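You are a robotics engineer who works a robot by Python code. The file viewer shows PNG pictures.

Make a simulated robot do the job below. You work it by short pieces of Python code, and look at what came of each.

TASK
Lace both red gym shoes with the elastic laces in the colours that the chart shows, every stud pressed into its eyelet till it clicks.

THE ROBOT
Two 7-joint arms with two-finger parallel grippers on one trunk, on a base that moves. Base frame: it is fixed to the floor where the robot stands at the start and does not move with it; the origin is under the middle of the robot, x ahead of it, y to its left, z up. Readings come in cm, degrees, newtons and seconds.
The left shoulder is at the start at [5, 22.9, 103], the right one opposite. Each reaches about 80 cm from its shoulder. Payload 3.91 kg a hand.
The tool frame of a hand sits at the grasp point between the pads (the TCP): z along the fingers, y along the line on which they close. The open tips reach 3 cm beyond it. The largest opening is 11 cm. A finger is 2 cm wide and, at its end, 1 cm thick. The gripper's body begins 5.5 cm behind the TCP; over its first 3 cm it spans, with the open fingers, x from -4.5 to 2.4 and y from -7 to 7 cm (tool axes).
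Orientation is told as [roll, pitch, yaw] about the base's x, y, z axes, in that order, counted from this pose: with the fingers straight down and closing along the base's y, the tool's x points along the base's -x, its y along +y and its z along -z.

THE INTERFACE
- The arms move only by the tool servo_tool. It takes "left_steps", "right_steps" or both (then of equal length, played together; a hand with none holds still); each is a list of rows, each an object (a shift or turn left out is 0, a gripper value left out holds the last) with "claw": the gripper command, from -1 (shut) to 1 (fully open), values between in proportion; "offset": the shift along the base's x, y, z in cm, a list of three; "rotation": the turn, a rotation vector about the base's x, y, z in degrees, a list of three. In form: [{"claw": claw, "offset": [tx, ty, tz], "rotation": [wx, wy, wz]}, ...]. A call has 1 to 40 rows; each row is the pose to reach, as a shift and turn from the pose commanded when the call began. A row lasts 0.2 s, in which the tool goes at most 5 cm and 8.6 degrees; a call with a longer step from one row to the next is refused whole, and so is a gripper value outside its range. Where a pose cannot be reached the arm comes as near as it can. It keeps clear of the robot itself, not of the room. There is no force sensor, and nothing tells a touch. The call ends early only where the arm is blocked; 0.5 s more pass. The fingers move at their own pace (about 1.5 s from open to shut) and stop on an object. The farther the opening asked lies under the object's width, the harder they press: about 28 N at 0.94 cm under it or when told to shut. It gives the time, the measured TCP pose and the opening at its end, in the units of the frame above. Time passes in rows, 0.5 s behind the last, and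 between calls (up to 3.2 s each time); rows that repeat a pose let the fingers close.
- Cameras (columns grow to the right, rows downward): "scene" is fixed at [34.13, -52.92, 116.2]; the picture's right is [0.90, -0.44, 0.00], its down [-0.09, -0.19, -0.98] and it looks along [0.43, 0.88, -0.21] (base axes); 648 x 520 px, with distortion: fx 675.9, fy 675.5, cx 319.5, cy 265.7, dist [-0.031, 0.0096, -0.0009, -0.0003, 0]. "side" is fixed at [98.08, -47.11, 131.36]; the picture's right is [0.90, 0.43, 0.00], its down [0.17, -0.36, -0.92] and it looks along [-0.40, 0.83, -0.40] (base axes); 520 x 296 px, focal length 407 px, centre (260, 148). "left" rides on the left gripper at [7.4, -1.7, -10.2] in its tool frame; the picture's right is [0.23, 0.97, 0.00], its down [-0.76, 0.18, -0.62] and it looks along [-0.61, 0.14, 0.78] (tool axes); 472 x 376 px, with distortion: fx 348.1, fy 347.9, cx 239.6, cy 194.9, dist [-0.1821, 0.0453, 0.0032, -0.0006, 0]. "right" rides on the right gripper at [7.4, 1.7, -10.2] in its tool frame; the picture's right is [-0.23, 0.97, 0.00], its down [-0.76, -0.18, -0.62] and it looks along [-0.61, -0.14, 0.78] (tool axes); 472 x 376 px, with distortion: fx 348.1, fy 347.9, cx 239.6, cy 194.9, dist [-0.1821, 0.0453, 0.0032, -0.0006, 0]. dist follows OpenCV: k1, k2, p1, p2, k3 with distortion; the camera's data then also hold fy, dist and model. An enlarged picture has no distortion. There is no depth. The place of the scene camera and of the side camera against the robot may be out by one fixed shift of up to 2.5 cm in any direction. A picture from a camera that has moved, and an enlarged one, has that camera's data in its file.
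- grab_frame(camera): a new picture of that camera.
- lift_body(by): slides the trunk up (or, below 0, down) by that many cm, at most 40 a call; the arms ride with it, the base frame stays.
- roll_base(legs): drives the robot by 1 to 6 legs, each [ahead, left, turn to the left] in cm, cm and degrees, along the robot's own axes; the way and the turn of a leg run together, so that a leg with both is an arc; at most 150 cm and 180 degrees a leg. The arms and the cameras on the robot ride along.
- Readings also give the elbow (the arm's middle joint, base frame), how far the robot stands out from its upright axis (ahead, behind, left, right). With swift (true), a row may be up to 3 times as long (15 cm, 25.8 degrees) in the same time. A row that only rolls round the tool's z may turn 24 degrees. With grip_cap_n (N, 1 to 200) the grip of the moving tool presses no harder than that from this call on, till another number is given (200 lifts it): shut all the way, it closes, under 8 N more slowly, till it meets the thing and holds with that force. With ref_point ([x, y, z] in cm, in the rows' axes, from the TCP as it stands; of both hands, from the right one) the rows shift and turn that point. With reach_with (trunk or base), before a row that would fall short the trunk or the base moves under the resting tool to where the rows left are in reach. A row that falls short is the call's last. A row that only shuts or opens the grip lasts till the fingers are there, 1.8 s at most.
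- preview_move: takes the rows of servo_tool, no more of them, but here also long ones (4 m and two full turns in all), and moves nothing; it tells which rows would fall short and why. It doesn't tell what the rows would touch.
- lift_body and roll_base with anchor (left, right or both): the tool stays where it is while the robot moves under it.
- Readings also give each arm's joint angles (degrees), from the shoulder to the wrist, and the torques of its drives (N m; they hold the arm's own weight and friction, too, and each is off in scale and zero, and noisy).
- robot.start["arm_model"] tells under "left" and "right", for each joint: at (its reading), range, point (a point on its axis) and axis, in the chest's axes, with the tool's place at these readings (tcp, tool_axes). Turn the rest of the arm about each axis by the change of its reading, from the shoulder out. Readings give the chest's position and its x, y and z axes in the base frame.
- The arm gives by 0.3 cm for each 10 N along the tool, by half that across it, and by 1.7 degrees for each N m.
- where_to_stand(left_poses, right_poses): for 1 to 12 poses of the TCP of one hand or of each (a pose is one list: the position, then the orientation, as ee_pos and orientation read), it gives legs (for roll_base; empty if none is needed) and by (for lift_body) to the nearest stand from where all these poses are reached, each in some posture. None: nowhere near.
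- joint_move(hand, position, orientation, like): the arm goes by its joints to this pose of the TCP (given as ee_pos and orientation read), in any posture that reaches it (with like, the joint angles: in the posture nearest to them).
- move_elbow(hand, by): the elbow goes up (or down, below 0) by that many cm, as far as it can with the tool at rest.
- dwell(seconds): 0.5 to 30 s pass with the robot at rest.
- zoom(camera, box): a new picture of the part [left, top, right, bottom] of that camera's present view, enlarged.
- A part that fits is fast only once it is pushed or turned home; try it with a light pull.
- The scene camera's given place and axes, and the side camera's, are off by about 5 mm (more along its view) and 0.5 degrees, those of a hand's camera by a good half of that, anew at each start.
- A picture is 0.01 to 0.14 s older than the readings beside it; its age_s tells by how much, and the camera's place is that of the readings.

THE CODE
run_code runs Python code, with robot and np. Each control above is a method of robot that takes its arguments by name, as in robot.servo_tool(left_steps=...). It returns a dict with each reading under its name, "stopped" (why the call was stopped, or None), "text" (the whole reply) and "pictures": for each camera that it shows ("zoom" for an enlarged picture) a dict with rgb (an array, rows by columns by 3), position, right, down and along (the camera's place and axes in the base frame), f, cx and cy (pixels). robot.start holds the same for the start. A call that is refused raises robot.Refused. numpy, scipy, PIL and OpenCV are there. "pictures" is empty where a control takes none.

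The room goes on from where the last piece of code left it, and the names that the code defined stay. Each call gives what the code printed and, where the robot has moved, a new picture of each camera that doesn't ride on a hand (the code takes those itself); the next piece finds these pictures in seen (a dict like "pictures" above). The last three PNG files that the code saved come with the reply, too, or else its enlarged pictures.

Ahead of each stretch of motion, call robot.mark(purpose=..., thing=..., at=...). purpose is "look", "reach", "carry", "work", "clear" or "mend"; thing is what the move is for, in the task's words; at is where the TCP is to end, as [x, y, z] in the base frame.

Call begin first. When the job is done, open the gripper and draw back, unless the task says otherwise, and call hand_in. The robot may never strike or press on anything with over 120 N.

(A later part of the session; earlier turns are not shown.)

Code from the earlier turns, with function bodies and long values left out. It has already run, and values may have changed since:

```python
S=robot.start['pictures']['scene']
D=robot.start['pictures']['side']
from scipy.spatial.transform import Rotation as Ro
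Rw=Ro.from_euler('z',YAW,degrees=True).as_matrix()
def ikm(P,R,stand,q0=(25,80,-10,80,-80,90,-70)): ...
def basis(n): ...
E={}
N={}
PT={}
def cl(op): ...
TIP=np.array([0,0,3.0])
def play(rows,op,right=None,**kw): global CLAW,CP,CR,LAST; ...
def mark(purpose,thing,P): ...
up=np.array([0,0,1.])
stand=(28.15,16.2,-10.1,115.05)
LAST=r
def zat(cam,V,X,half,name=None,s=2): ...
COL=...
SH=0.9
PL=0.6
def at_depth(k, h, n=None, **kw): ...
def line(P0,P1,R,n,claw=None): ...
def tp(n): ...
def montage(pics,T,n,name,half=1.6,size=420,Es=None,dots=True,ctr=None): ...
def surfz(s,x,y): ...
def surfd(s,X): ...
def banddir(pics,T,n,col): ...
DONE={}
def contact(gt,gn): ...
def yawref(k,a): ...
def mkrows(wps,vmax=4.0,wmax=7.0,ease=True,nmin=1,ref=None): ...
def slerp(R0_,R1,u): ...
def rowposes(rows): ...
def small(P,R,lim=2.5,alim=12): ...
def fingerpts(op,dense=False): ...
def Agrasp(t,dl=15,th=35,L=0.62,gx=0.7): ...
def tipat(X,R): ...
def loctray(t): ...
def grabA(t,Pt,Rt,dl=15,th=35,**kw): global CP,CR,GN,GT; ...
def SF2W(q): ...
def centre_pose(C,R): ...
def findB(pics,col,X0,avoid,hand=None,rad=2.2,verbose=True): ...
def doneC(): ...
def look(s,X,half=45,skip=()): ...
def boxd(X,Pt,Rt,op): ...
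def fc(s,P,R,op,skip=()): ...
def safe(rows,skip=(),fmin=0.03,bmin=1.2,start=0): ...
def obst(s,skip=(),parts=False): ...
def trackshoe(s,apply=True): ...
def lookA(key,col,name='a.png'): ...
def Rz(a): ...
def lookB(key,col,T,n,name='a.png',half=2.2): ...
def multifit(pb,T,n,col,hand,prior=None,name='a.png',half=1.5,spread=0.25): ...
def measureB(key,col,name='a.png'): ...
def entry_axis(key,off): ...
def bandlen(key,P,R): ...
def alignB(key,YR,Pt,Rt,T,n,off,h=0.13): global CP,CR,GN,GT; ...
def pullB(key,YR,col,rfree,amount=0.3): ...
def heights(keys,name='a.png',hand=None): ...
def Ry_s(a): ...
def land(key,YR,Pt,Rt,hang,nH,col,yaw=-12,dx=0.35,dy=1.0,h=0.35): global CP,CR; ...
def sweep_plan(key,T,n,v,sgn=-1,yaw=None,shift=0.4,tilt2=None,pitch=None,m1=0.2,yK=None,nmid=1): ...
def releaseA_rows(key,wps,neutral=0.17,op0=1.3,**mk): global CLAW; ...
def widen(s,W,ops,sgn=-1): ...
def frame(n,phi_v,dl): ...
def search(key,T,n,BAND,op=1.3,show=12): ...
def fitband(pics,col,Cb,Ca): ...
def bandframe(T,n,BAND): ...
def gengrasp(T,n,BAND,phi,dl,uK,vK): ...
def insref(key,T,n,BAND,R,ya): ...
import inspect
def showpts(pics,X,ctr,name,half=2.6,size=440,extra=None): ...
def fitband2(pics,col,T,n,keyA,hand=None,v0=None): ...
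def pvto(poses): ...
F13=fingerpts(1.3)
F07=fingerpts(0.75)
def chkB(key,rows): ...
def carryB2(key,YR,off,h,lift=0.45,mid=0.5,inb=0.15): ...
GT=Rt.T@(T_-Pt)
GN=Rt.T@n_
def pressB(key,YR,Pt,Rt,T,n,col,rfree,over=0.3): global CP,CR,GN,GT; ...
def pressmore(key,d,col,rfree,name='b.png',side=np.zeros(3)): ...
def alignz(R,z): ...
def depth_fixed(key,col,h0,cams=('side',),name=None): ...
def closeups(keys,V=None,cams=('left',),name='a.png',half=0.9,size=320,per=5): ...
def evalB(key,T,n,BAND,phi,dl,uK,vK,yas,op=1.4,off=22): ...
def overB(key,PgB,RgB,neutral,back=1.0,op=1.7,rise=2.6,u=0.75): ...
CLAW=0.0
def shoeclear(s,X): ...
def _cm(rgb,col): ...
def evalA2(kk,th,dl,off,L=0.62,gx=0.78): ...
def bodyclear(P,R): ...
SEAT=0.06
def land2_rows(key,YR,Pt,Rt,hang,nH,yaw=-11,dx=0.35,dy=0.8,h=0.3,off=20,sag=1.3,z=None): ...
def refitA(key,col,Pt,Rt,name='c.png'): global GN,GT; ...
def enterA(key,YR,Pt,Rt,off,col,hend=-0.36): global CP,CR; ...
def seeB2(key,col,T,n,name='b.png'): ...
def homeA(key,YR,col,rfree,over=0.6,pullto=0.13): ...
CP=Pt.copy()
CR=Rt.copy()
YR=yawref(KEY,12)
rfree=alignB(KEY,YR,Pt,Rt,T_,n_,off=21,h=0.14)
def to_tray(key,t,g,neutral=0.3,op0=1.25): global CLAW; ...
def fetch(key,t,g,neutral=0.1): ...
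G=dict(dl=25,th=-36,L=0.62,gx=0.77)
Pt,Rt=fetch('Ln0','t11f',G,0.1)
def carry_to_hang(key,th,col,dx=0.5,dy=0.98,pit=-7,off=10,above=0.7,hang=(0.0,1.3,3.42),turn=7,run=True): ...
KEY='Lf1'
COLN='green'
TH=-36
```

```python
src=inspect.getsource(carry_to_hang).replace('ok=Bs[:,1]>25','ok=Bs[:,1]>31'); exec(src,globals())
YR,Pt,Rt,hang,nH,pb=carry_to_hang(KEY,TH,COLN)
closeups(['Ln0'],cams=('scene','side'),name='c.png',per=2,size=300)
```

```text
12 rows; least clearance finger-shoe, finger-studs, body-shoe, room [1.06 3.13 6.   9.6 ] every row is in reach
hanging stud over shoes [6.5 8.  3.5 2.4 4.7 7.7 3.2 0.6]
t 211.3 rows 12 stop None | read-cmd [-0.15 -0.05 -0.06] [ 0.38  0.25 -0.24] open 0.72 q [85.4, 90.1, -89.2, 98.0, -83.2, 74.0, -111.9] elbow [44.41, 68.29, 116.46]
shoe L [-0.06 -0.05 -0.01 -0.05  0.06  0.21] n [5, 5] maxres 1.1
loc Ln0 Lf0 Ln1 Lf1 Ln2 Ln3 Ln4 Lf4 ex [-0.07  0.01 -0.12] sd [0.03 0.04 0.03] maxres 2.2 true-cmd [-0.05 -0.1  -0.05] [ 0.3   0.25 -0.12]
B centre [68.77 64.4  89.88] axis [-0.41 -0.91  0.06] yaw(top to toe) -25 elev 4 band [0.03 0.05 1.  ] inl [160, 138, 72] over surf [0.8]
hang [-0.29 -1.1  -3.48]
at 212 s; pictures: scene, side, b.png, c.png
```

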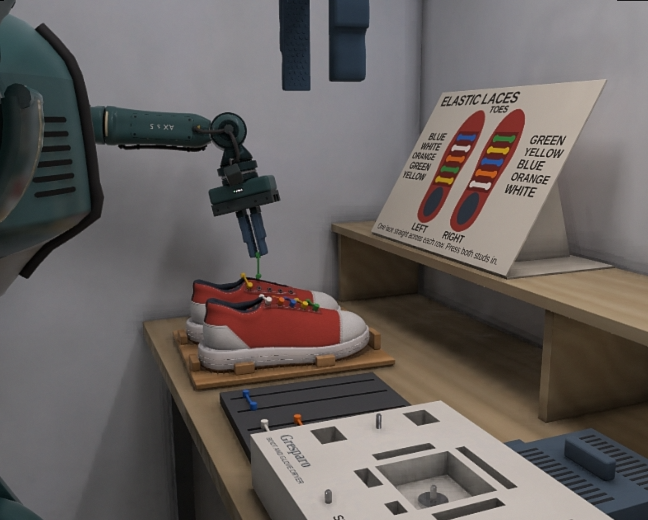

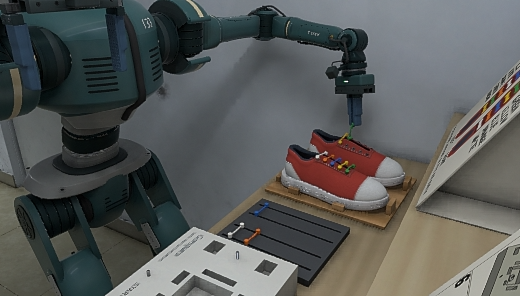

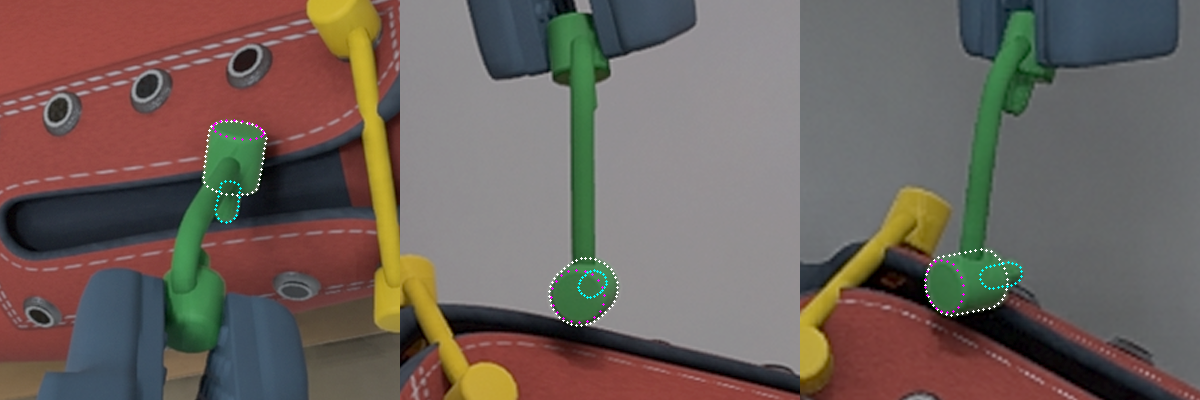

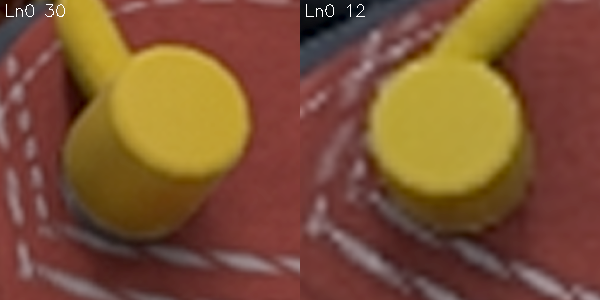

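```python
YR=yawref(KEY,-33); print(fc('L',*at_depth(KEY,-PL-0.07,roll_ref=YR),0.74,(KEY,)),bodyclear(*at_depth(KEY,-PL-0.07,roll_ref=YR)))
CP=CP+0.6*(Pt-CP); OFF=8
rows=land2_rows(KEY,YR,Pt,Rt,hang,nH,yaw=-8,dx=0.6,dy=1.02,off=OFF,h=0.3,sag=0.9); safe(rows)
rfree=play(rows,0.0)
def afterland(key,col,X0):
    Pt,Rt,e,pb=lookA(key,col); hand=(Pt,Rt,LAST['left_opening'])
    T,n,v=findB(pb,col,X0,doneC()+[Pt+Rt@(GT-0.45*GN)],hand,rad=1.6)
    T,n=multifit(pb,T,n,col,hand,name='b.png',half=1.8,spread=0.2)
    Pt,Rt=refitA(key,col,Pt,Rt); return Pt,Rt,T,n,pb
Pt,Rt,TB,nB,pb=afterland(KEY,COLN,SF2W([69.2,64.4,89.4]))
```

```text
[0.3, 0.65, 0.2, 0.95] {'R': 10.6, 'L': 7.3, 'Rbox': 10.2, 'Lbox': 7.3, 'wall': 3.5, 'shelf': 16.1, 'dryer': 51.7}
turn 17 B lands [69.21 64.33 89.27] hang 3.66 reach at hover 3.69 seated 3.21 pin over surface [3.06 2.95 2.78 2.6  2.34 1.9  1.38 0.94 0.65 0.49]
10 rows; least clearance finger-shoe, finger-studs, body-shoe, room [1.18 0.61 6.9  6.4 ] every row is in reach
t 214.8 rows 10 stop None | read-cmd [-0.2   0.09 -0.06] [-0.07  0.15 -0.37] open 0.72 q [80.6, 84.0, -89.7, 84.0, -77.6, 78.7, -124.6] elbow [47.44, 67.08, 115.64]
shoe L [-0.06 -0.05 -0.01 -0.09  0.07  0.25] n [5, 5] maxres 1.1
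loc Lf0 Ln1 Ln2 Lf2 Ln3 Lf3 Ln4 Lf4 ex [-0.03 -0.1  -0.1 ] sd [0.03 0.04 0.03] maxres 2.4 true-cmd [-0.06  0.12 -0.06] [-0.21  0.21 -0.28]
tip rel [-0.08  0.12  0.31]
B centre [69.99 64.41 89.1 ] axis [ 0.08 -0.8   0.59] yaw(top to toe) 6 elev 36 band [-0.58  0.45  0.68] inl [123, 111, 73] over surf [0.51]
B [69.99 64.41 89.1 ] yaw 6 elev 36 inl [127, 127, 125, 125, 124] in tool [ 3.1  -3.19  4.14] [ 0.69 -0.61 -0.4 ]
A in tool [ 0.51 -0.01  2.41] [-0.4   0.02 -0.92] was [ 0.47 -0.02  2.42] [-0.42  0.   -0.91] inl 71 tip rel [-0.07  0.11  0.31]
at 215 s; pictures: scene, side, a.png, b.png, c.png
```

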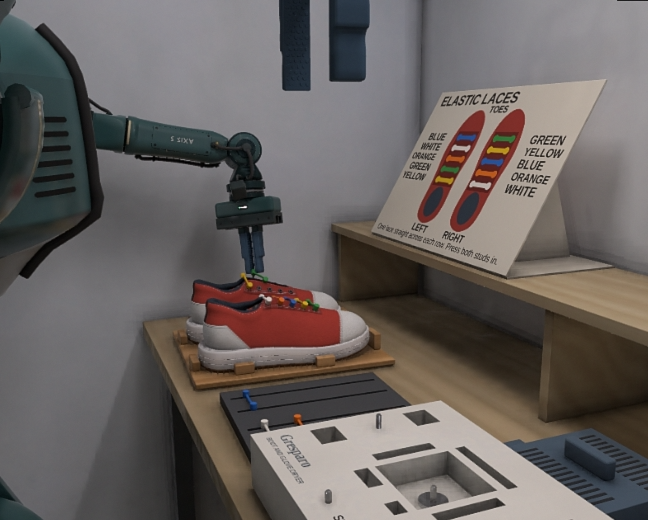

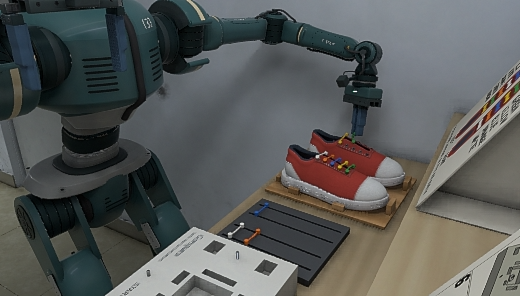

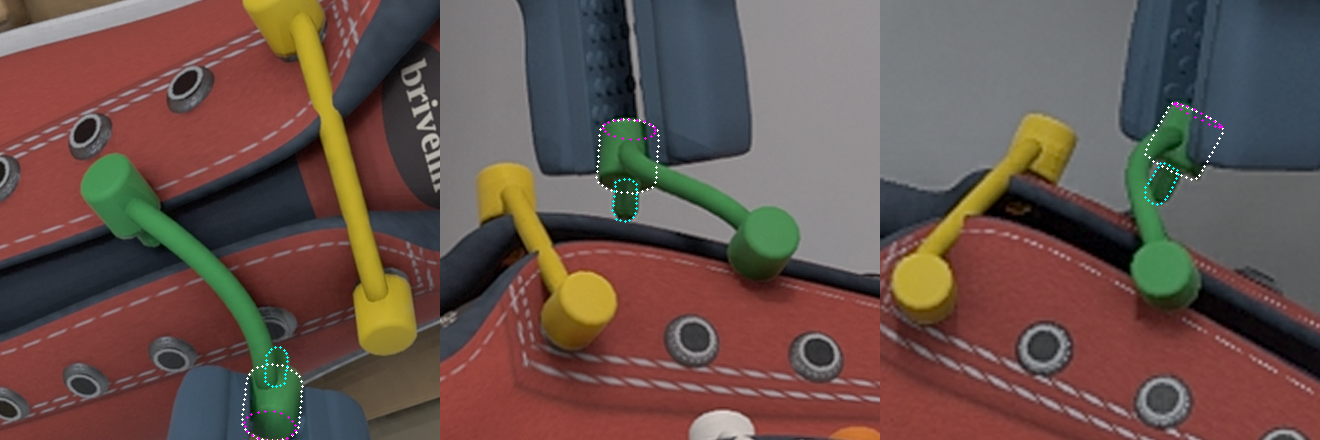

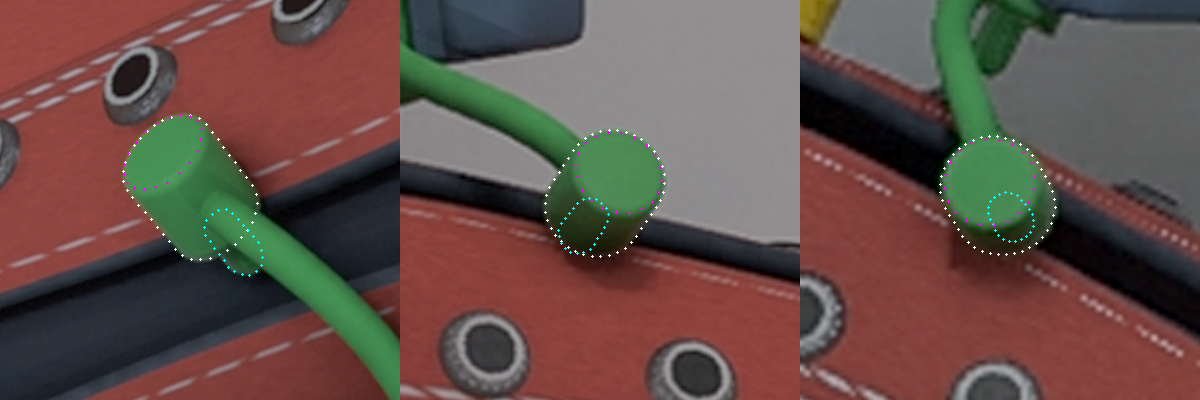

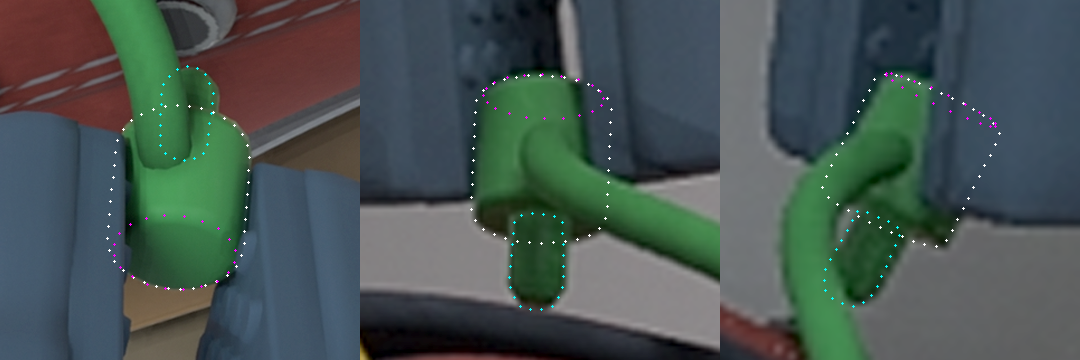

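```python
r0=enterA(KEY,YR,Pt,Rt,OFF,COLN,hend=-0.5)
Pt,Rt,TB,nB,pb=seeB2(KEY,COLN,TB,nB)
closeups([KEY],robot.grab_frame(camera='left')['pictures']['left'],cams=('left','scene','side'),per=3,size=360,half=1.2)
```

```text
{'R': 10.7, 'L': 7.6, 'Rbox': 10.2, 'Lbox': 7.6, 'wall': 3.2, 'shelf': 15.8, 'dryer': 52.1} [0.29, 0.6, 0.24, 0.99]
t 215.7 rows 3 stop None | read-cmd [0.04 0.13 0.19] [ 0.26 -0.38  0.52] open 0.71 q [78.2, 82.9, -89.5, 77.4, -67.7, 78.9, -131.5] elbow [48.01, 66.78, 115.31]
shoe L [-0.07 -0.05 -0.01 -0.12  0.06  0.29] n [5, 5] maxres 1.1
loc Lf0 Ln1 Ln2 Ln3 Lf3 Ln4 Lf4 ex [-0.03 -0.14 -0.08] sd [0.03 0.04 0.03] maxres 3.0 true-cmd [0.07 0.15 0.19] [-0.02 -0.29  0.45]
B [70.02 64.26 89.04] yaw 5 elev 25 inl [135, 135, 135, 135, 135] in tool [ 2.92 -3.05  4.35] [ 0.77 -0.63 -0.06]
A underside by hand [ 0.04 -0.01  0.36]
at 216 s; pictures: scene, side, b.png, a.png
```

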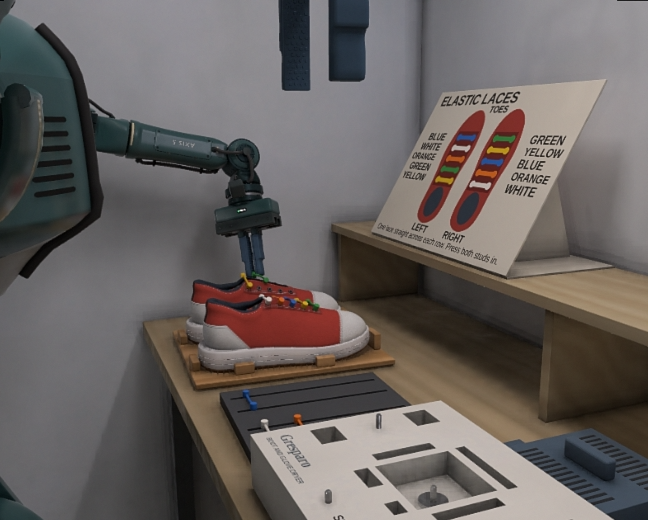

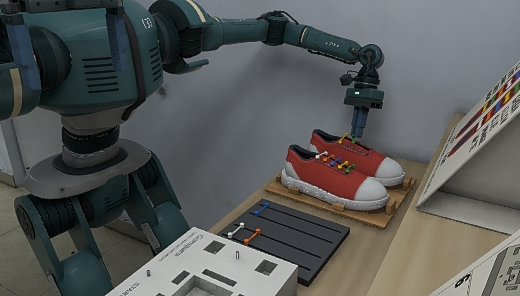

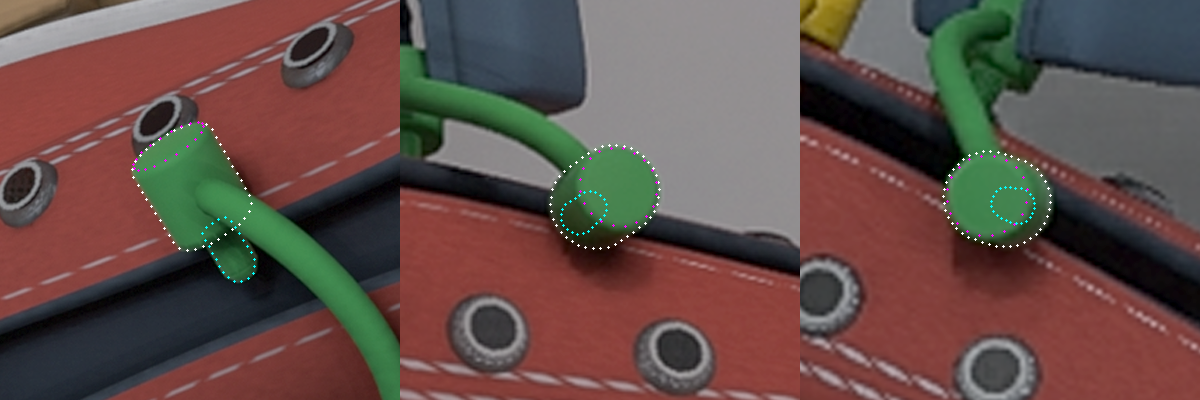

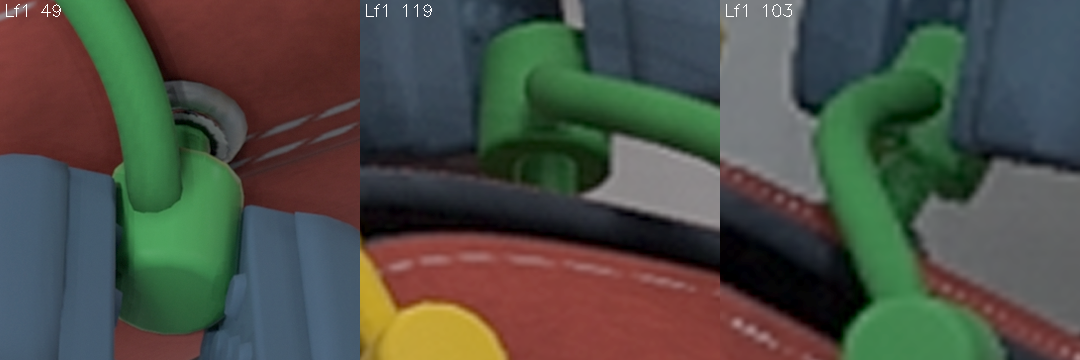

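```python
NEU=homeA(KEY,YR,COLN,rfree,over=0.62,pullto=0.1)
Pt,Rt,TB,nB,pb=seeB2(KEY,COLN,TB,nB)
DONE[KEY]=COLN
BAND=fitband2(pb,COLN,TB,nB,KEY,(Pt,Rt,0.74),v0=up); print(Rw.T@bandframe(TB,nB,BAND)[0]); showpts(pb,BAND,TB,'c.png',half=2,size=400)
for phi,dl,uK,vK in ((-20,60,-0.66,0.0),(-35,60,-0.66,0.0),(-45,60,-0.66,0.0)):
    P,R=evalB('Ln1',TB,nB,BAND,phi,dl,uK,vK,(-20,-10,0,10),off=22); print('   ',bodyclear(P,R))
```

```text
t 216.4 rows 3 stop None | read-cmd [0.06 0.32 0.41] [ 0.37 -0.57  0.53] open 0.71 q [77.7, 83.2, -89.7, 78.5, -67.9, 77.8, -130.9] elbow [48.01, 66.88, 115.45]
shoe L [-0.07 -0.05 -0.01 -0.14  0.07  0.3 ] n [5, 5] maxres 1.2
  press: give 0.53 F -9.1 underside [ 0.04 -0.01 -0.08]
t 217.2 rows 2 stop None | read-cmd [-0.16 -0.09 -0.12] [ 0.36 -0.16  0.24] open 0.71 q [77.7, 83.1, -89.6, 78.2, -67.9, 78.4, -131.0] elbow [48.24, 66.91, 115.47]
shoe L [-0.11 -0.02 -0.01 -0.13  0.06  0.42] n [5, 5] maxres 1.1
  pull: give -0.16 F 1.6 underside [ 0.04 -0.02 -0.06] eyelet came 0.01
shoe L [-0.12 -0.02 -0.01 -0.1   0.06  0.51] n [5, 4] maxres 1.1
loc Ln0 Lf0 Ln1 Ln3 Lf3 Ln4 Lf4 ex [-0.14 -0.08 -0.15] sd [0.03 0.04 0.03] maxres 2.9 true-cmd [-0.08 -0.11 -0.1 ] [ 0.35 -0.13  0.36]
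B [69.96 63.98 88.84] yaw 6 elev 42 inl [36, 34, 26, 23, 21] in tool [ 2.89 -3.14  4.11] [ 0.71 -0.6  -0.36]
B centre [69.95 63.7  88.67] axis [-0.76 -0.51  0.4 ] yaw(top to toe) -56 elev 24 band [-0.46  0.86  0.23] inl [156, 109, 69] over surf [0.56]
B [69.95 63.7  88.67] yaw -56 elev 24 inl [156, 156, 156, 156, 156] in tool [ 3.17 -2.85  4.44] [ 0.94  0.27 -0.21]
A underside by hand [ 0.04 -0.02 -0.06]
[(np.float64(-0.437), 77), (np.float64(-0.437), 77), (np.float64(-0.437), 70), (np.float64(-0.437), 71), (np.float64(-0.329), -118)] [ 1.34  0.06 -0.14  0.36 -0.71]
[-0.45  0.86  0.25]
phi -20 dl 60 -0.66 0.0 lean [ 26.2 -42.5] x [-0.5 -0.8  0.1] L 0.58 band 0.2 0.44 clear [-1.12, -0.56, -0.07, -0.57] [-0.78, -0.45, 0.11, -0.26]
     ya -20 lean [ 4.1 35.7] [23.1 32.8] [0.32, 0.42, 0.25, 0.65] 0.12 body 5.2 wall 9.1 [  94.   58. -118.   55.  -52.  104. -111.]
     ya -10 lean [ 5.6 27.2] [25.8 24. ] [0.32, 0.38, 0.19, 0.58] -0.03 body 6.1 wall 8.0 [  93.   66. -111.   64.  -55.   98. -102.]
     ya 0 lean [ 6.3 18.5] [27.4 15. ] [0.33, 0.38, 0.09, 0.46] -0.16 body 5.8 wall 7.3 [  89.   73. -102.   72.  -58.   92.  -94.]
     ya 10 lean [6.1 9.8] [27.6  5.8] [0.33, 0.39, 0.02, 0.38] -0.23 body 5.3 wall 7.0 [ 82.  79. -92.  80. -62.  85. -86.]
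    {'R': 6.8, 'L': -0.3, 'Rbox': 6.5, 'Lbox': -0.5, 'wall': 5.6, 'shelf': 22.4, 'dryer': 48.1}
phi -35 dl 60 -0.66 0.0 lean [ 20.5 -29.8] x [-0.6 -0.8 -0. ] L 0.58 band 0.07 0.23 clear [-1.03, -0.49, 0.15, -0.11] [-0.71, -0.37, 0.25, 0.2]
     ya -20 lean [ 0.2 48.1] [16.6 44.8] [0.33, 0.58, 0.45, 0.84] 0.42 body 3.2 wall 11.8 [  92.   46. -127.   41.  -49.  114. -126.]
     ya -10 lean [ 3.  39.9] [21.2 36.9] [0.32, 0.47, 0.3, 0.7] 0.21 body 4.5 wall 9.9 [  94.   54. -121.   50.  -50.  108. -116.]
     ya 0 lean [ 5.  31.5] [24.6 28.4] [0.32, 0.39, 0.21, 0.61] 0.03 body 5.8 wall 8.5 [  94.   62. -115.   59.  -53.  101. -107.]
     ya 10 lean [ 6.1 22.8] [26.8 19.5] [0.32, 0.36, 0.15, 0.57] -0.1 body 6.0 wall 7.6 [  92.   69. -107.   68.  -57.   95.  -98.]
    {'R': 8.6, 'L': 1.6, 'Rbox': 8.4, 'Lbox': 1.6, 'wall': 7.9, 'shelf': 20.9, 'dryer': 46.8}
phi -45 dl 60 -0.66 0.0 lean [ 15.4 -22.4] x [-0.7 -0.7 -0.1] L 0.58 band 0.01 0.12 clear [-0.88, -0.31, 0.3, 0.03] [-0.58, -0.3, 0.35, 0.33]
     ya -20 lean [-3.2 56. ] [11. 52.] [0.34, 0.7, 0.62, 1.0] 0.62 body 2.1 wall 14.2 [  94.   38. -147.   37.  -39.  115. -139.]
     ya -10 lean [ 0.2 48.1] [16.6 44.8] [0.33, 0.58, 0.45, 0.84] 0.42 body 3.2 wall 11.8 [  92.   46. -127.   41.  -49.  114. -126.]
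     ya 0 lean [ 3.  39.9] [21.2 36.9] [0.32, 0.47, 0.3, 0.7] 0.21 body 4.5 wall 9.9 [  94.   54. -121.   50.  -50.  108. -116.]
     ya 10 lean [ 5.  31.5] [24.6 28.4] [0.32, 0.39, 0.21, 0.61] 0.03 body 5.8 wall 8.5 [  94.   62. -115.   59.  -53.  101. -107.]
    {'R': 9.5, 'L': 2.8, 'Rbox': 9.4, 'Lbox': 2.8, 'wall': 10.1, 'shelf': 19.9, 'dryer': 45.9}
at 217 s; pictures: scene, side, a.png, b.png, c.png
```

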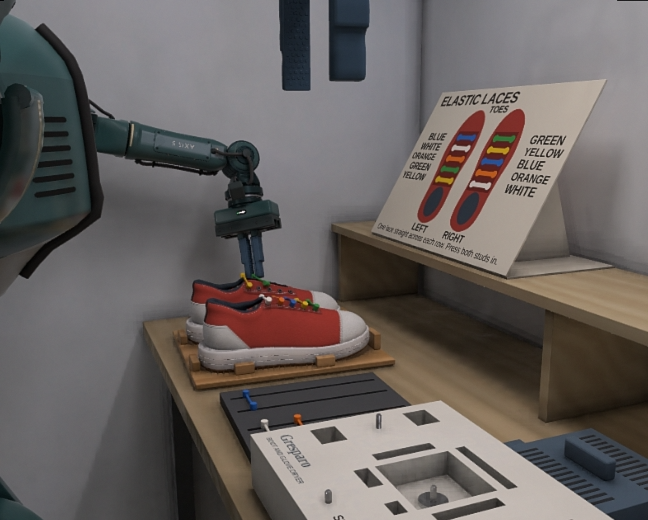

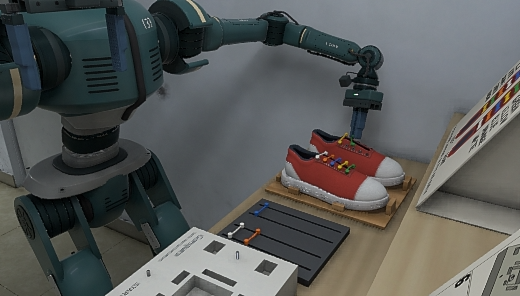

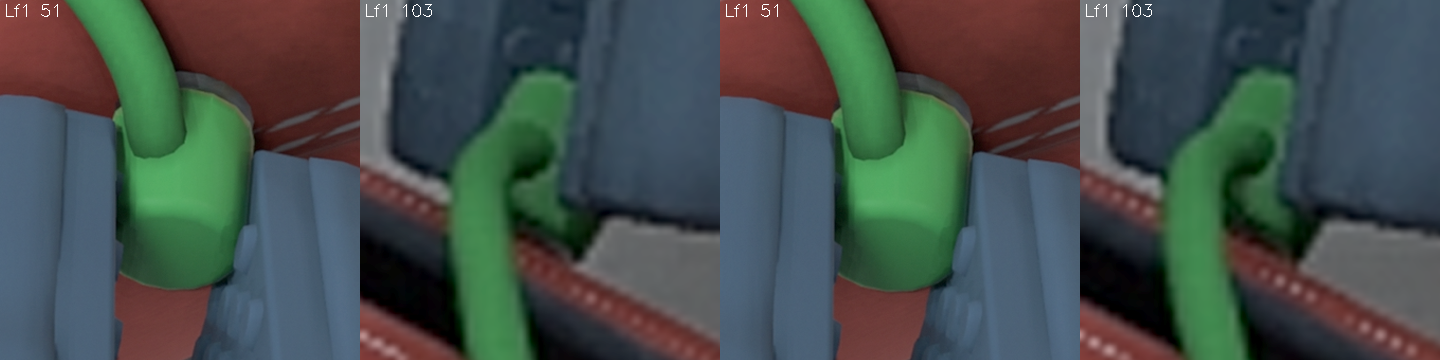

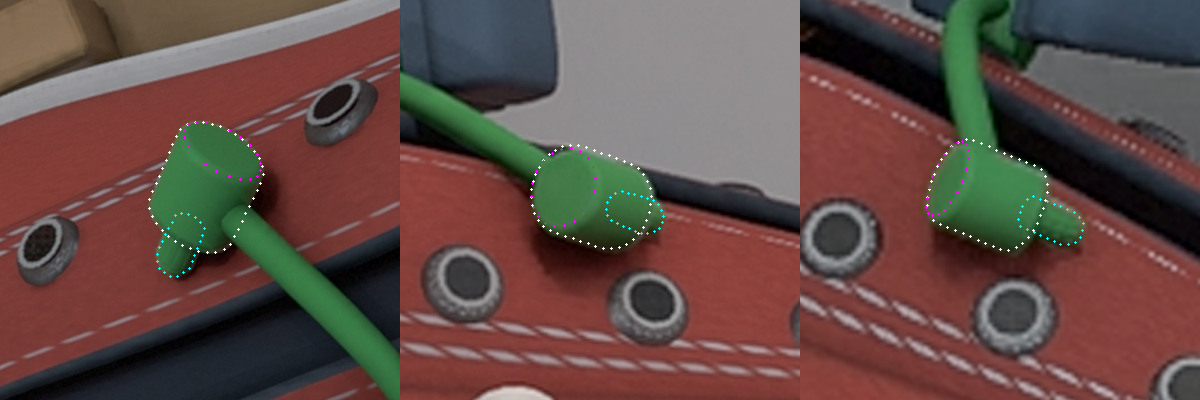

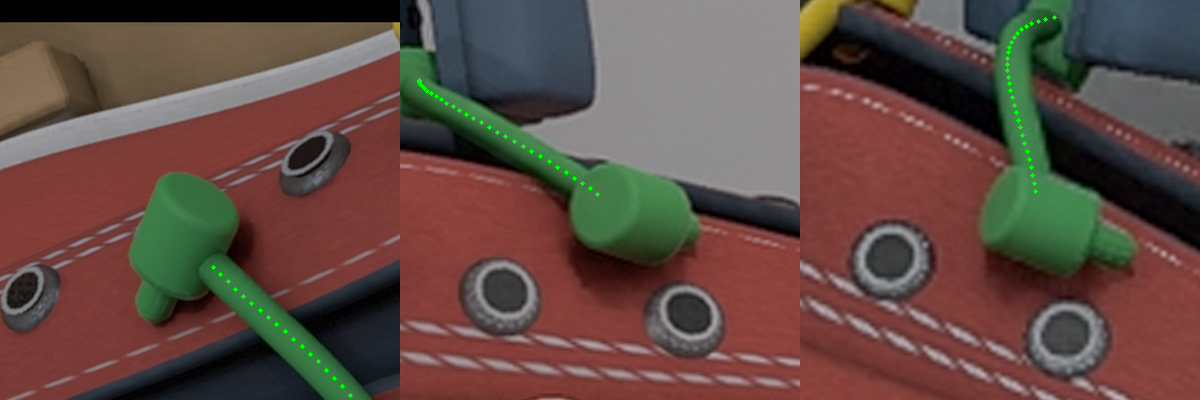

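```python
def search2(key,T,n,BAND,op=1.35,show=12,off=20,yas=(-40,-30,-20,-10,0,10,20,30,40)):
    s=key[0]; vb,w=bandframe(T,n,BAND)
    O1=np.vstack(obst(s,(),True)); O1=O1[np.linalg.norm(O1-T,axis=1)<3.5]
    O2=obst(s,(key,)); O2=O2[np.linalg.norm(O2-E[key],axis=1)<3.5]; F1=fingerpts(op); F2=fingerpts(0.75); res=[]
    a,b,ne=basis(N[key]); Bn=BAND[np.linalg.norm(BAND-T,axis=1)<2.6]; Qs={}
    for ya in yas:
        vi=np.cos(np.radians(ya))*a+np.sin(np.radians(ya))*np.cross(ne,a); Qs[ya]=np.stack([vi,np.cross(ne,vi),ne],1)@np.stack([vb,w,n],1).T
    Ro_=Ro.from_rotvec(np.cross(ne,a)*np.radians(off)).as_matrix()
    for phi in range(-180,180,10):
        v2=np.cos(np.radians(phi))*vb+np.sin(np.radians(phi))*w
        for dl in range(-20,91,10):
            R=frame(n,v2,dl)
            if R[2,2]>-0.6: continue
            cands=[]
            for uK in (-0.66,-0.56,-0.46):
                for vK in (-0.06,0.04,0.16,0.3):
                    P=T+uK*n+vK*v2-R@[-1,0,3]; gt=R.T@(T-P); gn=R.T@n; L=contact(gt,gn)
                    u=np.linspace(0.05,0.8,8); X=gt-u[:,None]*gn; dep=np.minimum(1-np.abs(X[:,0]),3-X[:,2]).max()
                    if L<0.35 or dep<0.18: continue
                    c1=min(surfd(s,P+F1@R.T).min(),boxd(O1,P,R,op).min(),surfd(s,P+F2@R.T).min(),boxd(O1,P,R,0.75).min())
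                    if c1<0.05: continue
                    pen=max(0,0.17-min(boxd(Bn,P,R,op).min(),boxd(Bn,P,R,0.9).min()))
                    cands.append((min(L,0.6)+3*min(c1,0.18)-2*pen+min(dep,0.28),uK,vK,L,dep,c1,pen,P,gt))
            if not cands: continue
            sc1,uK,vK,L,dep,c1,pen,P,gt=max(cands,key=lambda c:c[0]); b0=bodyclear(P,R); b0=min(b0['R'],b0['L'],b0['wall'],b0['shelf'])
            if b0<2: continue
            for ya in yas:
                R2=Qs[ya]@R; P2=E[key]+(SH-0.07)*ne-R2@gt; R1=Ro_@R2; P1=E[key]+0.15*ne+1.5*(Ro_@ne)-R1@gt
                if R2[2,2]>-0.55: continue
                c2=min(surfd(s,P2+F2@R2.T).min(),boxd(O2,P2,R2,1.15).min(),boxd(O2,P2,R2,0.75).min())
                if c2<0.06: continue
                bb=[bodyclear(P1,R1),bodyclear(P2,R2)]; b2=min(min(x['R'],x['L'],x['wall'],x['shelf']) for x in bb)
                if b2<2: continue
                turn=np.degrees(Ro.from_matrix(R@CR.T).magnitude()+Ro.from_matrix(R1@R.T).magnitude())
                res.append(dict(sc=sc1+3*min(c2,0.2)-0.004*abs(ya)-0.002*turn,phi=phi,dl=dl,uK=uK,vK=vK,L=L,dep=dep,c1=c1,pen=pen,ya=ya,c2=c2,b=min(b0,b2),turn=turn,poses=[(P,R),(P1,R1),(P2,R2)]))
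    res.sort(key=lambda r:-r['sc']); seen_=set(); out=[]
    for r in res[:150]:
        if (r['phi'],r['dl']) in seen_: continue
        qs=[ikm(P,R,stand,LAST['left_joint angles']) for P,R in r['poses']]
        if max(q[1] for q in qs)>0.05 or max(q[0][5] for q in qs)>111 or max(q[0][3] for q in qs)>138 or max(abs(q[0][6]) for q in qs)>165: continue
        seen_.add((r['phi'],r['dl'])); out.append(r)
        print({k:round(float(v),2) for k,v in r.items() if k!='poses'},'lean',*[tp(-R[:,2]).round() for P,R in r['poses']],'x',(Rw.T@r['poses'][0][1][:,0]).round(1),'q6',[q[0][5] for q in qs],'q7',[q[0][6] for q in qs])
        if len(out)>=show: break
    return out
res=search2('Ln1',TB,nB,BAND)
```

```text
at 217 s; pictures: none, as the robot has not moved
```

```python
res=search('Ln1',TB,nB,BAND,op=1.3,show=25)
```

```text
{'sc': 1.24, 'phi': -100.0, 'dl': 70.0, 'uK': -0.75, 'vK': 0.0, 'L': 0.66, 'dep': 0.24, 'c1': 0.23, 'pen': 0.18, 'ya': 30.0, 'c2': 0.33} lean [-18.8  15.1] xdir [-0.9 -0.4  0.1] ins [ 3.6 64.6]
{'sc': 1.24, 'phi': -110.0, 'dl': 60.0, 'uK': -0.6, 'vK': 0.0, 'L': 0.52, 'dep': 0.27, 'c1': 0.25, 'pen': 0.09, 'ya': 30.0, 'c2': 0.49} lean [-31.1   9. ] xdir [-1.  -0.3 -0. ] ins [-9.6 67.5]
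{'sc': 1.2, 'phi': -120.0, 'dl': 60.0, 'uK': -0.6, 'vK': 0.0, 'L': 0.52, 'dep': 0.27, 'c1': 0.4, 'pen': 0.02, 'ya': 30.0, 'c2': 0.49} lean [-39.3  12.3] xdir [-1.  -0.2  0. ] ins [-14.4  74.8]
{'sc': 1.19, 'phi': -110.0, 'dl': 70.0, 'uK': -0.75, 'vK': 0.0, 'L': 0.66, 'dep': 0.24, 'c1': 0.4, 'pen': 0.1, 'ya': 30.0, 'c2': 0.34} lean [-27.3  19.5] xdir [-0.9 -0.4  0.1] ins [-1.1 72.8]
{'sc': 1.18, 'phi': -120.0, 'dl': 50.0, 'uK': -0.75, 'vK': 0.15, 'L': 0.52, 'dep': 0.34, 'c1': 0.12, 'pen': 0.04, 'ya': 30.0, 'c2': 0.34} lean [-41.5  -0.5] xdir [-1.  -0.1 -0.1] ins [-22.5  68.5]
{'sc': 1.18, 'phi': -100.0, 'dl': 60.0, 'uK': -0.45, 'vK': 0.0, 'L': 0.38, 'dep': 0.2, 'c1': 0.14, 'pen': 0.09, 'ya': 30.0, 'c2': 0.62} lean [-23.1   5.4] xdir [-0.9 -0.4 -0.1] ins [-5.2 59.9]
{'sc': 1.15, 'phi': -130.0, 'dl': 60.0, 'uK': -0.75, 'vK': 0.0, 'L': 0.68, 'dep': 0.35, 'c1': 0.19, 'pen': 0.01, 'ya': 30.0, 'c2': 0.35} lean [-47.7  15.5] xdir [-1.  -0.2  0.1] ins [-19.7  82. ]
{'sc': 1.14, 'phi': -120.0, 'dl': 70.0, 'uK': -0.75, 'vK': 0.0, 'L': 0.66, 'dep': 0.24, 'c1': 0.31, 'pen': 0.03, 'ya': 30.0, 'c2': 0.35} lean [-35.8  24.1] xdir [-0.9 -0.3  0.2] ins [-6.3 80.6]
{'sc': 1.03, 'phi': -130.0, 'dl': 70.0, 'uK': -0.75, 'vK': 0.0, 'L': 0.66, 'dep': 0.24, 'c1': 0.19, 'pen': 0.0, 'ya': 30.0, 'c2': 0.35} lean [-44.4  29.1] xdir [-0.9 -0.3  0.2] ins [-11.8  88.4]
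{'sc': 0.98, 'phi': -130.0, 'dl': 50.0, 'uK': -0.6, 'vK': 0.15, 'L': 0.36, 'dep': 0.24, 'c1': 0.14, 'pen': 0.0, 'ya': 30.0, 'c2': 0.49} lean [-49.2   0.5] xdir [-1. -0. -0.] ins [-27.3  75. ]
{'sc': 0.93, 'phi': -110.0, 'dl': 50.0, 'uK': -0.6, 'vK': 0.15, 'L': 0.36, 'dep': 0.24, 'c1': 0.04, 'pen': 0.02, 'ya': 30.0, 'c2': 0.48} lean [-34.   -2.4] xdir [-1.  -0.2 -0.2] ins [-18.   61.9]
{'sc': 0.82, 'phi': -90.0, 'dl': 70.0, 'uK': -0.6, 'vK': 0.0, 'L': 0.52, 'dep': 0.19, 'c1': 0.05, 'pen': 0.29, 'ya': 30.0, 'c2': 0.47} lean [-10.5  10.5] xdir [-0.9 -0.5  0.1] ins [ 7.7 56.2]
{'sc': 0.21, 'phi': 70.0, 'dl': -20.0, 'uK': -0.45, 'vK': 0.3, 'L': 0.5, 'dep': 0.22, 'c1': 0.23, 'pen': 0.21, 'ya': 15.0, 'c2': -0.13} lean [-35.7 -39.1] xdir [ 0.8 -0.1  0.6] ins [-45.5  44.7]
{'sc': -0.12, 'phi': 80.0, 'dl': -20.0, 'uK': -0.45, 'vK': 0.3, 'L': 0.5, 'dep': 0.22, 'c1': 0.05, 'pen': 0.28, 'ya': 15.0, 'c2': -0.13} lean [-32.3 -38.9] xdir [0.8 0.  0.6] ins [-42.8  41.7]
at 217 s; pictures: none, as the robot has not moved
```

```python
for k_ in ('Rn0','Rn1','Rn2','Rn3','Rn4'):
    pz=[zat('scene',S,[E[k_]],54),zat('side',D,[E[k_]],44)]
    v,sc=banddir(pz,E[k_]+(SH-SEAT)*N[k_],N[k_],DONE[k_]); a,b,ne=basis(N[k_]); print(k_,round(np.degrees(np.arctan2(v@np.cross(ne,a),v@a))),round(sc,2))
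res=search2('Ln1',TB,nB,BAND,yas=(40,50,60,70,80),off=30,show=14)
```

```text
Rn0 8 1.31
Rn1 -32 1.59
Rn2 -25 1.68
Rn3 -24 1.84
Rn4 8 1.7
{'sc': 1.14, 'phi': -110.0, 'dl': 60.0, 'uK': -0.66, 'vK': 0.04, 'L': 0.52, 'dep': 0.27, 'c1': 0.25, 'pen': 0.08, 'ya': 70.0, 'c2': 0.18, 'b': 2.9, 'turn': 138.63} lean [-31.   9.] [29. 35.] [ 4. 36.] x [-1.  -0.3 -0. ] q6 [np.float64(97.0), np.float64(108.0), np.float64(104.0)] q7 [np.float64(-122.0), np.float64(-121.0), np.float64(-96.0)]
{'sc': 0.88, 'phi': -100.0, 'dl': 60.0, 'uK': -0.56, 'vK': 0.04, 'L': 0.42, 'dep': 0.22, 'c1': 0.11, 'pen': 0.11, 'ya': 60.0, 'c2': 0.22, 'b': 4.3, 'turn': 124.35} lean [-23.   5.] [29. 35.] [ 4. 36.] x [-0.9 -0.4 -0.1] q6 [np.float64(94.0), np.float64(108.0), np.float64(104.0)] q7 [np.float64(-121.0), np.float64(-121.0), np.float64(-96.0)]
at 217 s; pictures: 1952_zoom.png, 1953_zoom.png, 1954_zoom.png
```

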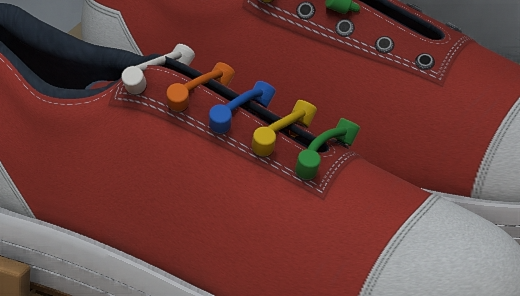

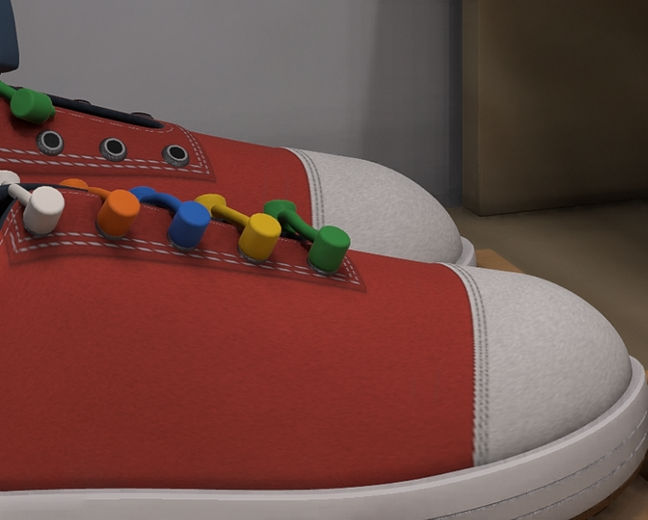

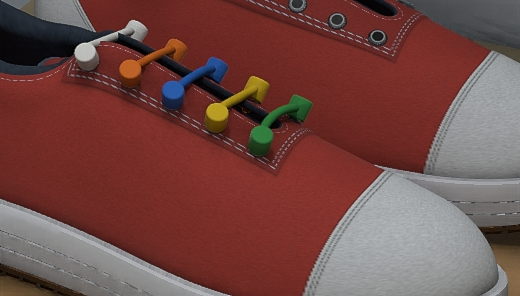

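```python
KB='Ln1'; out=[]
O1=np.vstack(obst('L',(),True)); O1=O1[np.linalg.norm(O1-TB,axis=1)<3.5]
for phi in range(-115,-84,5):
    for dl in (55,60,65,70,75):
        for uK in (-0.44,-0.5,-0.56,-0.62,-0.68):
            for vK in (-0.12,-0.05,0.02,0.1):
                P,R=gengrasp(TB,nB,BAND,phi,dl,uK,vK); gt=R.T@(TB-P); gn=R.T@nB; L=contact(gt,gn)
                bd=boxd(BAND[:10],P,R,0.9).min(); bd2=boxd(BAND[:10],P,R,1.3).min()
                if L<0.38 or bd<0.03: continue
                c1=min(surfd('L',P+F13@R.T).min(),surfd('L',P+F07@R.T).min(),boxd(O1,P,R,1.3).min(),boxd(O1,P,R,0.75).min())
                if c1<0.08: continue
                u=np.linspace(0.05,0.8,8); X=gt-u[:,None]*gn; dep=np.minimum(1-np.abs(X[:,0]),3-X[:,2]).max()
                out.append((min(L,0.52)+2*min(bd,0.17)+min(bd2,0.2)+2*min(c1,0.18)+2*min(dep,0.28)+0.012*phi,phi,dl,uK,vK,L,bd,bd2,c1,dep))
out.sort(reverse=True)
for o in out[:10]: print(np.round(o,2))
o=out[0]; P,R=gengrasp(TB,nB,BAND,*o[1:5]); gt=R.T@(TB-P); gn=R.T@nB; print(tp(-R[:,2]),bodyclear(P,R))
for ya in (45,50,55,60,65):
    YR_=insref(KB,TB,nB,BAND,R,ya); ps=[at_depth(KB,0.12,n=entry_axis(KB,off),roll_ref=YR_,gt=gt,gn=gn) for off in (30,15)]+[at_depth(KB,-PL-0.07,roll_ref=YR_,gt=gt,gn=gn)]
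    print(ya,[tp(-R_[:,2]).round() for _,R_ in ps],[ikm(*p_,stand,LAST['left_joint angles'])[0][[3,5]] for p_ in ps],fc('L',*ps[2],0.74,(KB,)),[min(bodyclear(*p_).values()) for p_ in ps],np.linalg.norm(ps[0][0]+ps[0][1]@(gt-0.45*gn)-E['Lf1']-0.39*N['Lf1']).round(2),pvto([(P,R)]+ps)[:120])
```

```text
[   0.46 -115.     55.     -0.68    0.1     0.48    0.13    0.18    0.2     0.28]
[   0.46 -115.     60.     -0.62    0.02    0.52    0.12    0.17    0.33    0.27]
[   0.44 -115.     55.     -0.56    0.02    0.46    0.13    0.18    0.19    0.28]
[   0.42 -115.     60.     -0.56    0.02    0.46    0.15    0.2     0.36    0.24]
[   0.41 -115.     55.     -0.62    0.1     0.42    0.16    0.21    0.23    0.25]
[   0.41 -115.     65.     -0.68    0.02    0.56    0.12    0.18    0.42    0.25]
[   0.41 -115.     65.     -0.62    0.02    0.5     0.14    0.2     0.46    0.22]
[   0.4  -115.     60.     -0.68    0.02    0.58    0.1     0.15    0.3     0.3 ]
[   0.4  -110.     60.     -0.62    0.02    0.52    0.09    0.12    0.25    0.27]
[   0.39 -115.     60.     -0.68    0.1     0.44    0.16    0.21    0.37    0.23]
[-36.6   4.7] {'R': 2.0, 'L': 7.9, 'Rbox': 1.8, 'Lbox': 7.9, 'wall': 21.5, 'shelf': 16.8, 'dryer': 38.2}
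45 [array([10., 50.]), array([-0., 53.]), array([-10.,  58.])] [array([ 36., 115.]), array([ 39., 115.]), array([ 41., 115.])] [0.33, 0.77, 0.69, 1.1] [0.6, -0.1, -0.4] 4.68 every row is in reach
50 [array([14., 47.]), array([ 2., 50.]), array([-8., 54.])] [array([ 38., 115.]), array([ 43., 115.]), array([ 43., 115.])] [0.32, 0.72, 0.61, 1.02] [1.3, 0.5, 0.1] 4.68 every row is in reach
55 [array([17., 44.]), array([ 5., 47.]), array([-6., 50.])] [array([ 42., 114.]), array([ 46., 113.]), array([ 48., 114.])] [0.32, 0.65, 0.52, 0.94] [2.3, 1.2, 0.7] 4.68 every row is in reach
60 [array([20., 41.]), array([ 7., 43.]), array([-4., 46.])] [array([ 46., 111.]), array([ 50., 111.]), array([ 52., 111.])] [0.32, 0.58, 0.45, 0.87] [3.3, 2.1, 1.5] 4.68 every row is in reach
65 [array([22., 37.]), array([ 9., 40.]), array([-3., 42.])] [array([ 50., 108.]), array([ 54., 108.]), array([ 57., 108.])] [0.31, 0.52, 0.37, 0.8] [4.5, 3.2, 2.5] 4.68 every row is in reach
at 217 s; pictures: scene, side
```

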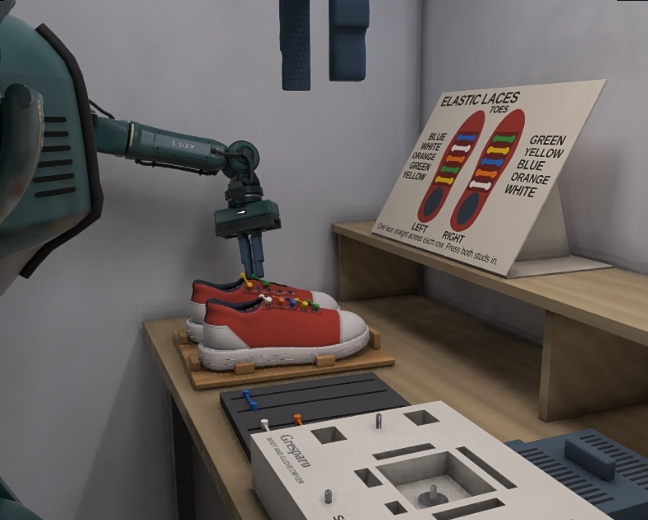

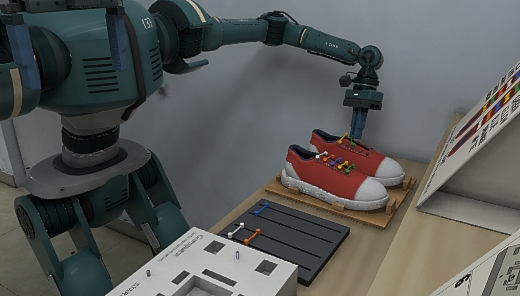

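```python
GB=(-108,60,-0.58,0.02); PgB,RgB=gengrasp(TB,nB,BAND,*GB); print(bodyclear(PgB,RgB),fc('L',PgB,RgB,1.35))
rows,op=overB(KEY,PgB,RgB,0.15,back=1.0,op=1.45,rise=2.4)
mark('reach','green lace: its second stud',PgB); r=play(rows,op)
KEY='Ln1'
Pt,Rt,TB2,nB2,vB2,pb=lookB(KEY,COLN,TB,nB,half=2.0)
print(TB2-TB,nB2-nB)
```

```text
{'R': 3.1, 'L': 7.3, 'Rbox': 3.1, 'Lbox': 7.5, 'wall': 20.2, 'shelf': 15.4, 'dryer': 38.9} [0.24, 0.55, 0.97, 0.82]
to band/free stud [-0.05, 0.21, 0.45, 1.09, 1.2, 1.23, 1.01, 0.88, 0.97, 1.17, 1.25, 1.31, 1.29, 1.05, 0.79, 0.63]
16 rows; least clearance finger-shoe, finger-studs, body-shoe, room [0.32 0.28 4.1  2.4 ] every row is in reach
t 221.2 rows 16 stop None | read-cmd [-0.14 -0.26  0.03] [ 0.1 -0.4 -0.1] open 1.4 q [82.6, 65.7, -95.7, 101.7, -113.9, 103.2, -122.4] elbow [56.02, 62.34, 114.25]
shoe L [-0.11 -0.01  0.   -0.1   0.18  0.42] n [3, 3] maxres 0.5
loc Ln0 Lf0 Ln1 Rf1 Lf1 ex [-0.1   0.07  0.02] sd [0.03 0.03 0.05] maxres 1.1 true-cmd [-0.05 -0.12 -0.04] [ 0.15 -0.3  -0.12]
B [69.97 63.62 88.57] yaw -55 elev 20 band [ 0.64 -0.64  0.42] inl 60 in tool [-0.53 -0.04  3.82] [ 0.88 -0.05 -0.47]
[ 0.01 -0.09 -0.13] [-0.01 -0.03 -0.06]
at 221 s; pictures: scene, side, a.png
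```

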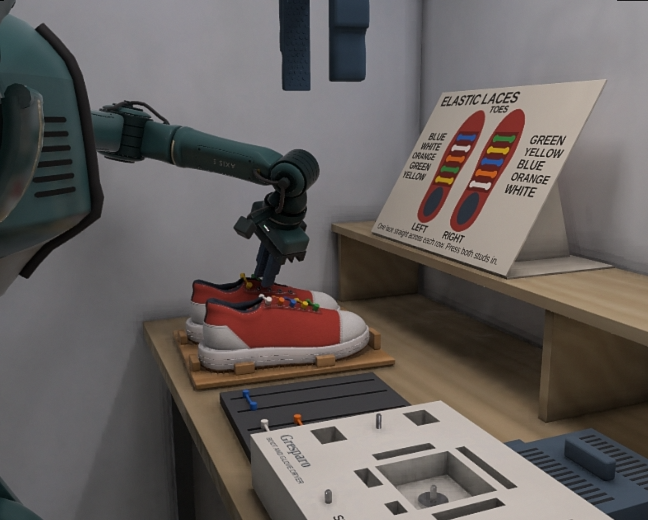

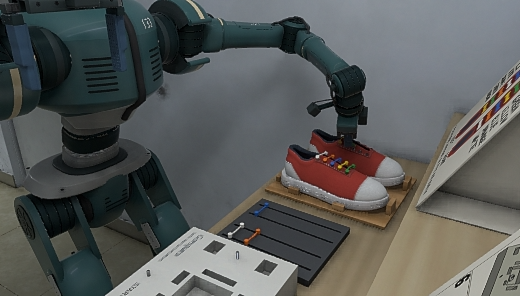

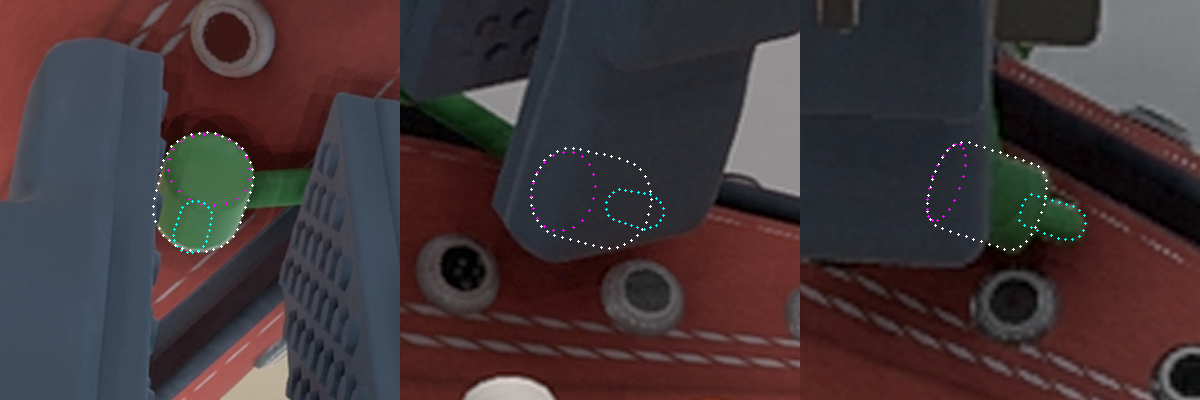

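```python
dT=0.75*(TB2-TB); BAND[:12]+=((TB2-0.45*nB2)-(TB-0.45*nB))*0.75
TB,nB=TB+dT,(nB+3*nB2)/np.linalg.norm(nB+3*nB2)
P_,R_=gengrasp(TB,nB,BAND,*GB); print(Ro.from_matrix(R_@RgB.T).as_rotvec(degrees=True),fc('L',P_,R_,1.4),bodyclear(P_,R_))
PgB,RgB=P_,R_
CP=Pt.copy(); CR=Rt.copy(); small(PgB,RgB,1.6,6)
r=play(line(CP,CP+0.6*(PgB-CP),RgB,1)+line(CP,PgB,RgB,1),1.45)
Pt,Rt,TB2,nB2,vB2,pb=lookB(KEY,COLN,TB,nB,half=1.6)
print(TB2-TB,nB2-nB,'planned',RgB.T@(TB-PgB),RgB.T@nB,contact(Rt.T@(TB2-Pt),Rt.T@nB2),'by hand',Rt.T@(TB-Pt))
```

```text
[ 1.57 -2.26  0.82] [0.19, 0.51, 0.91, 0.76] {'R': 2.9, 'L': 7.5, 'Rbox': 2.8, 'Lbox': 7.4, 'wall': 20.6, 'shelf': 16.0, 'dryer': 38.2}
t 222.1 rows 2 stop None | read-cmd [-0.17 -0.03  0.09] [-0.11  0.08  0.13] open 1.4 q [81.6, 66.0, -96.4, 102.1, -116.1, 102.1, -120.0] elbow [55.87, 62.48, 114.19]
shoe L [-0.11 -0.02  0.01 -0.09  0.14  0.37] n [3, 3] maxres 0.4
loc Ln0 Lf0 Ln1 Lf1 ex [-0.06  0.06  0.05] sd [0.03 0.03 0.07] maxres 1.1 true-cmd [ 0.   -0.    0.11] [-0.1   0.1   0.12]
B [69.98 63.64 88.56] yaw -53 elev 20 band [ 0.67 -0.6   0.45] inl 62 in tool [-0.5  -0.09  2.84] [ 0.86 -0.04 -0.51]
[ 0.02 -0.02 -0.03] [ 0.02 -0.04 -0.01] planned [-0.49  0.    2.73] [ 0.87  0.   -0.5 ] 0.24 by hand [-0.49 -0.05  2.82]
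at 222 s; pictures: scene, side, a.png
```

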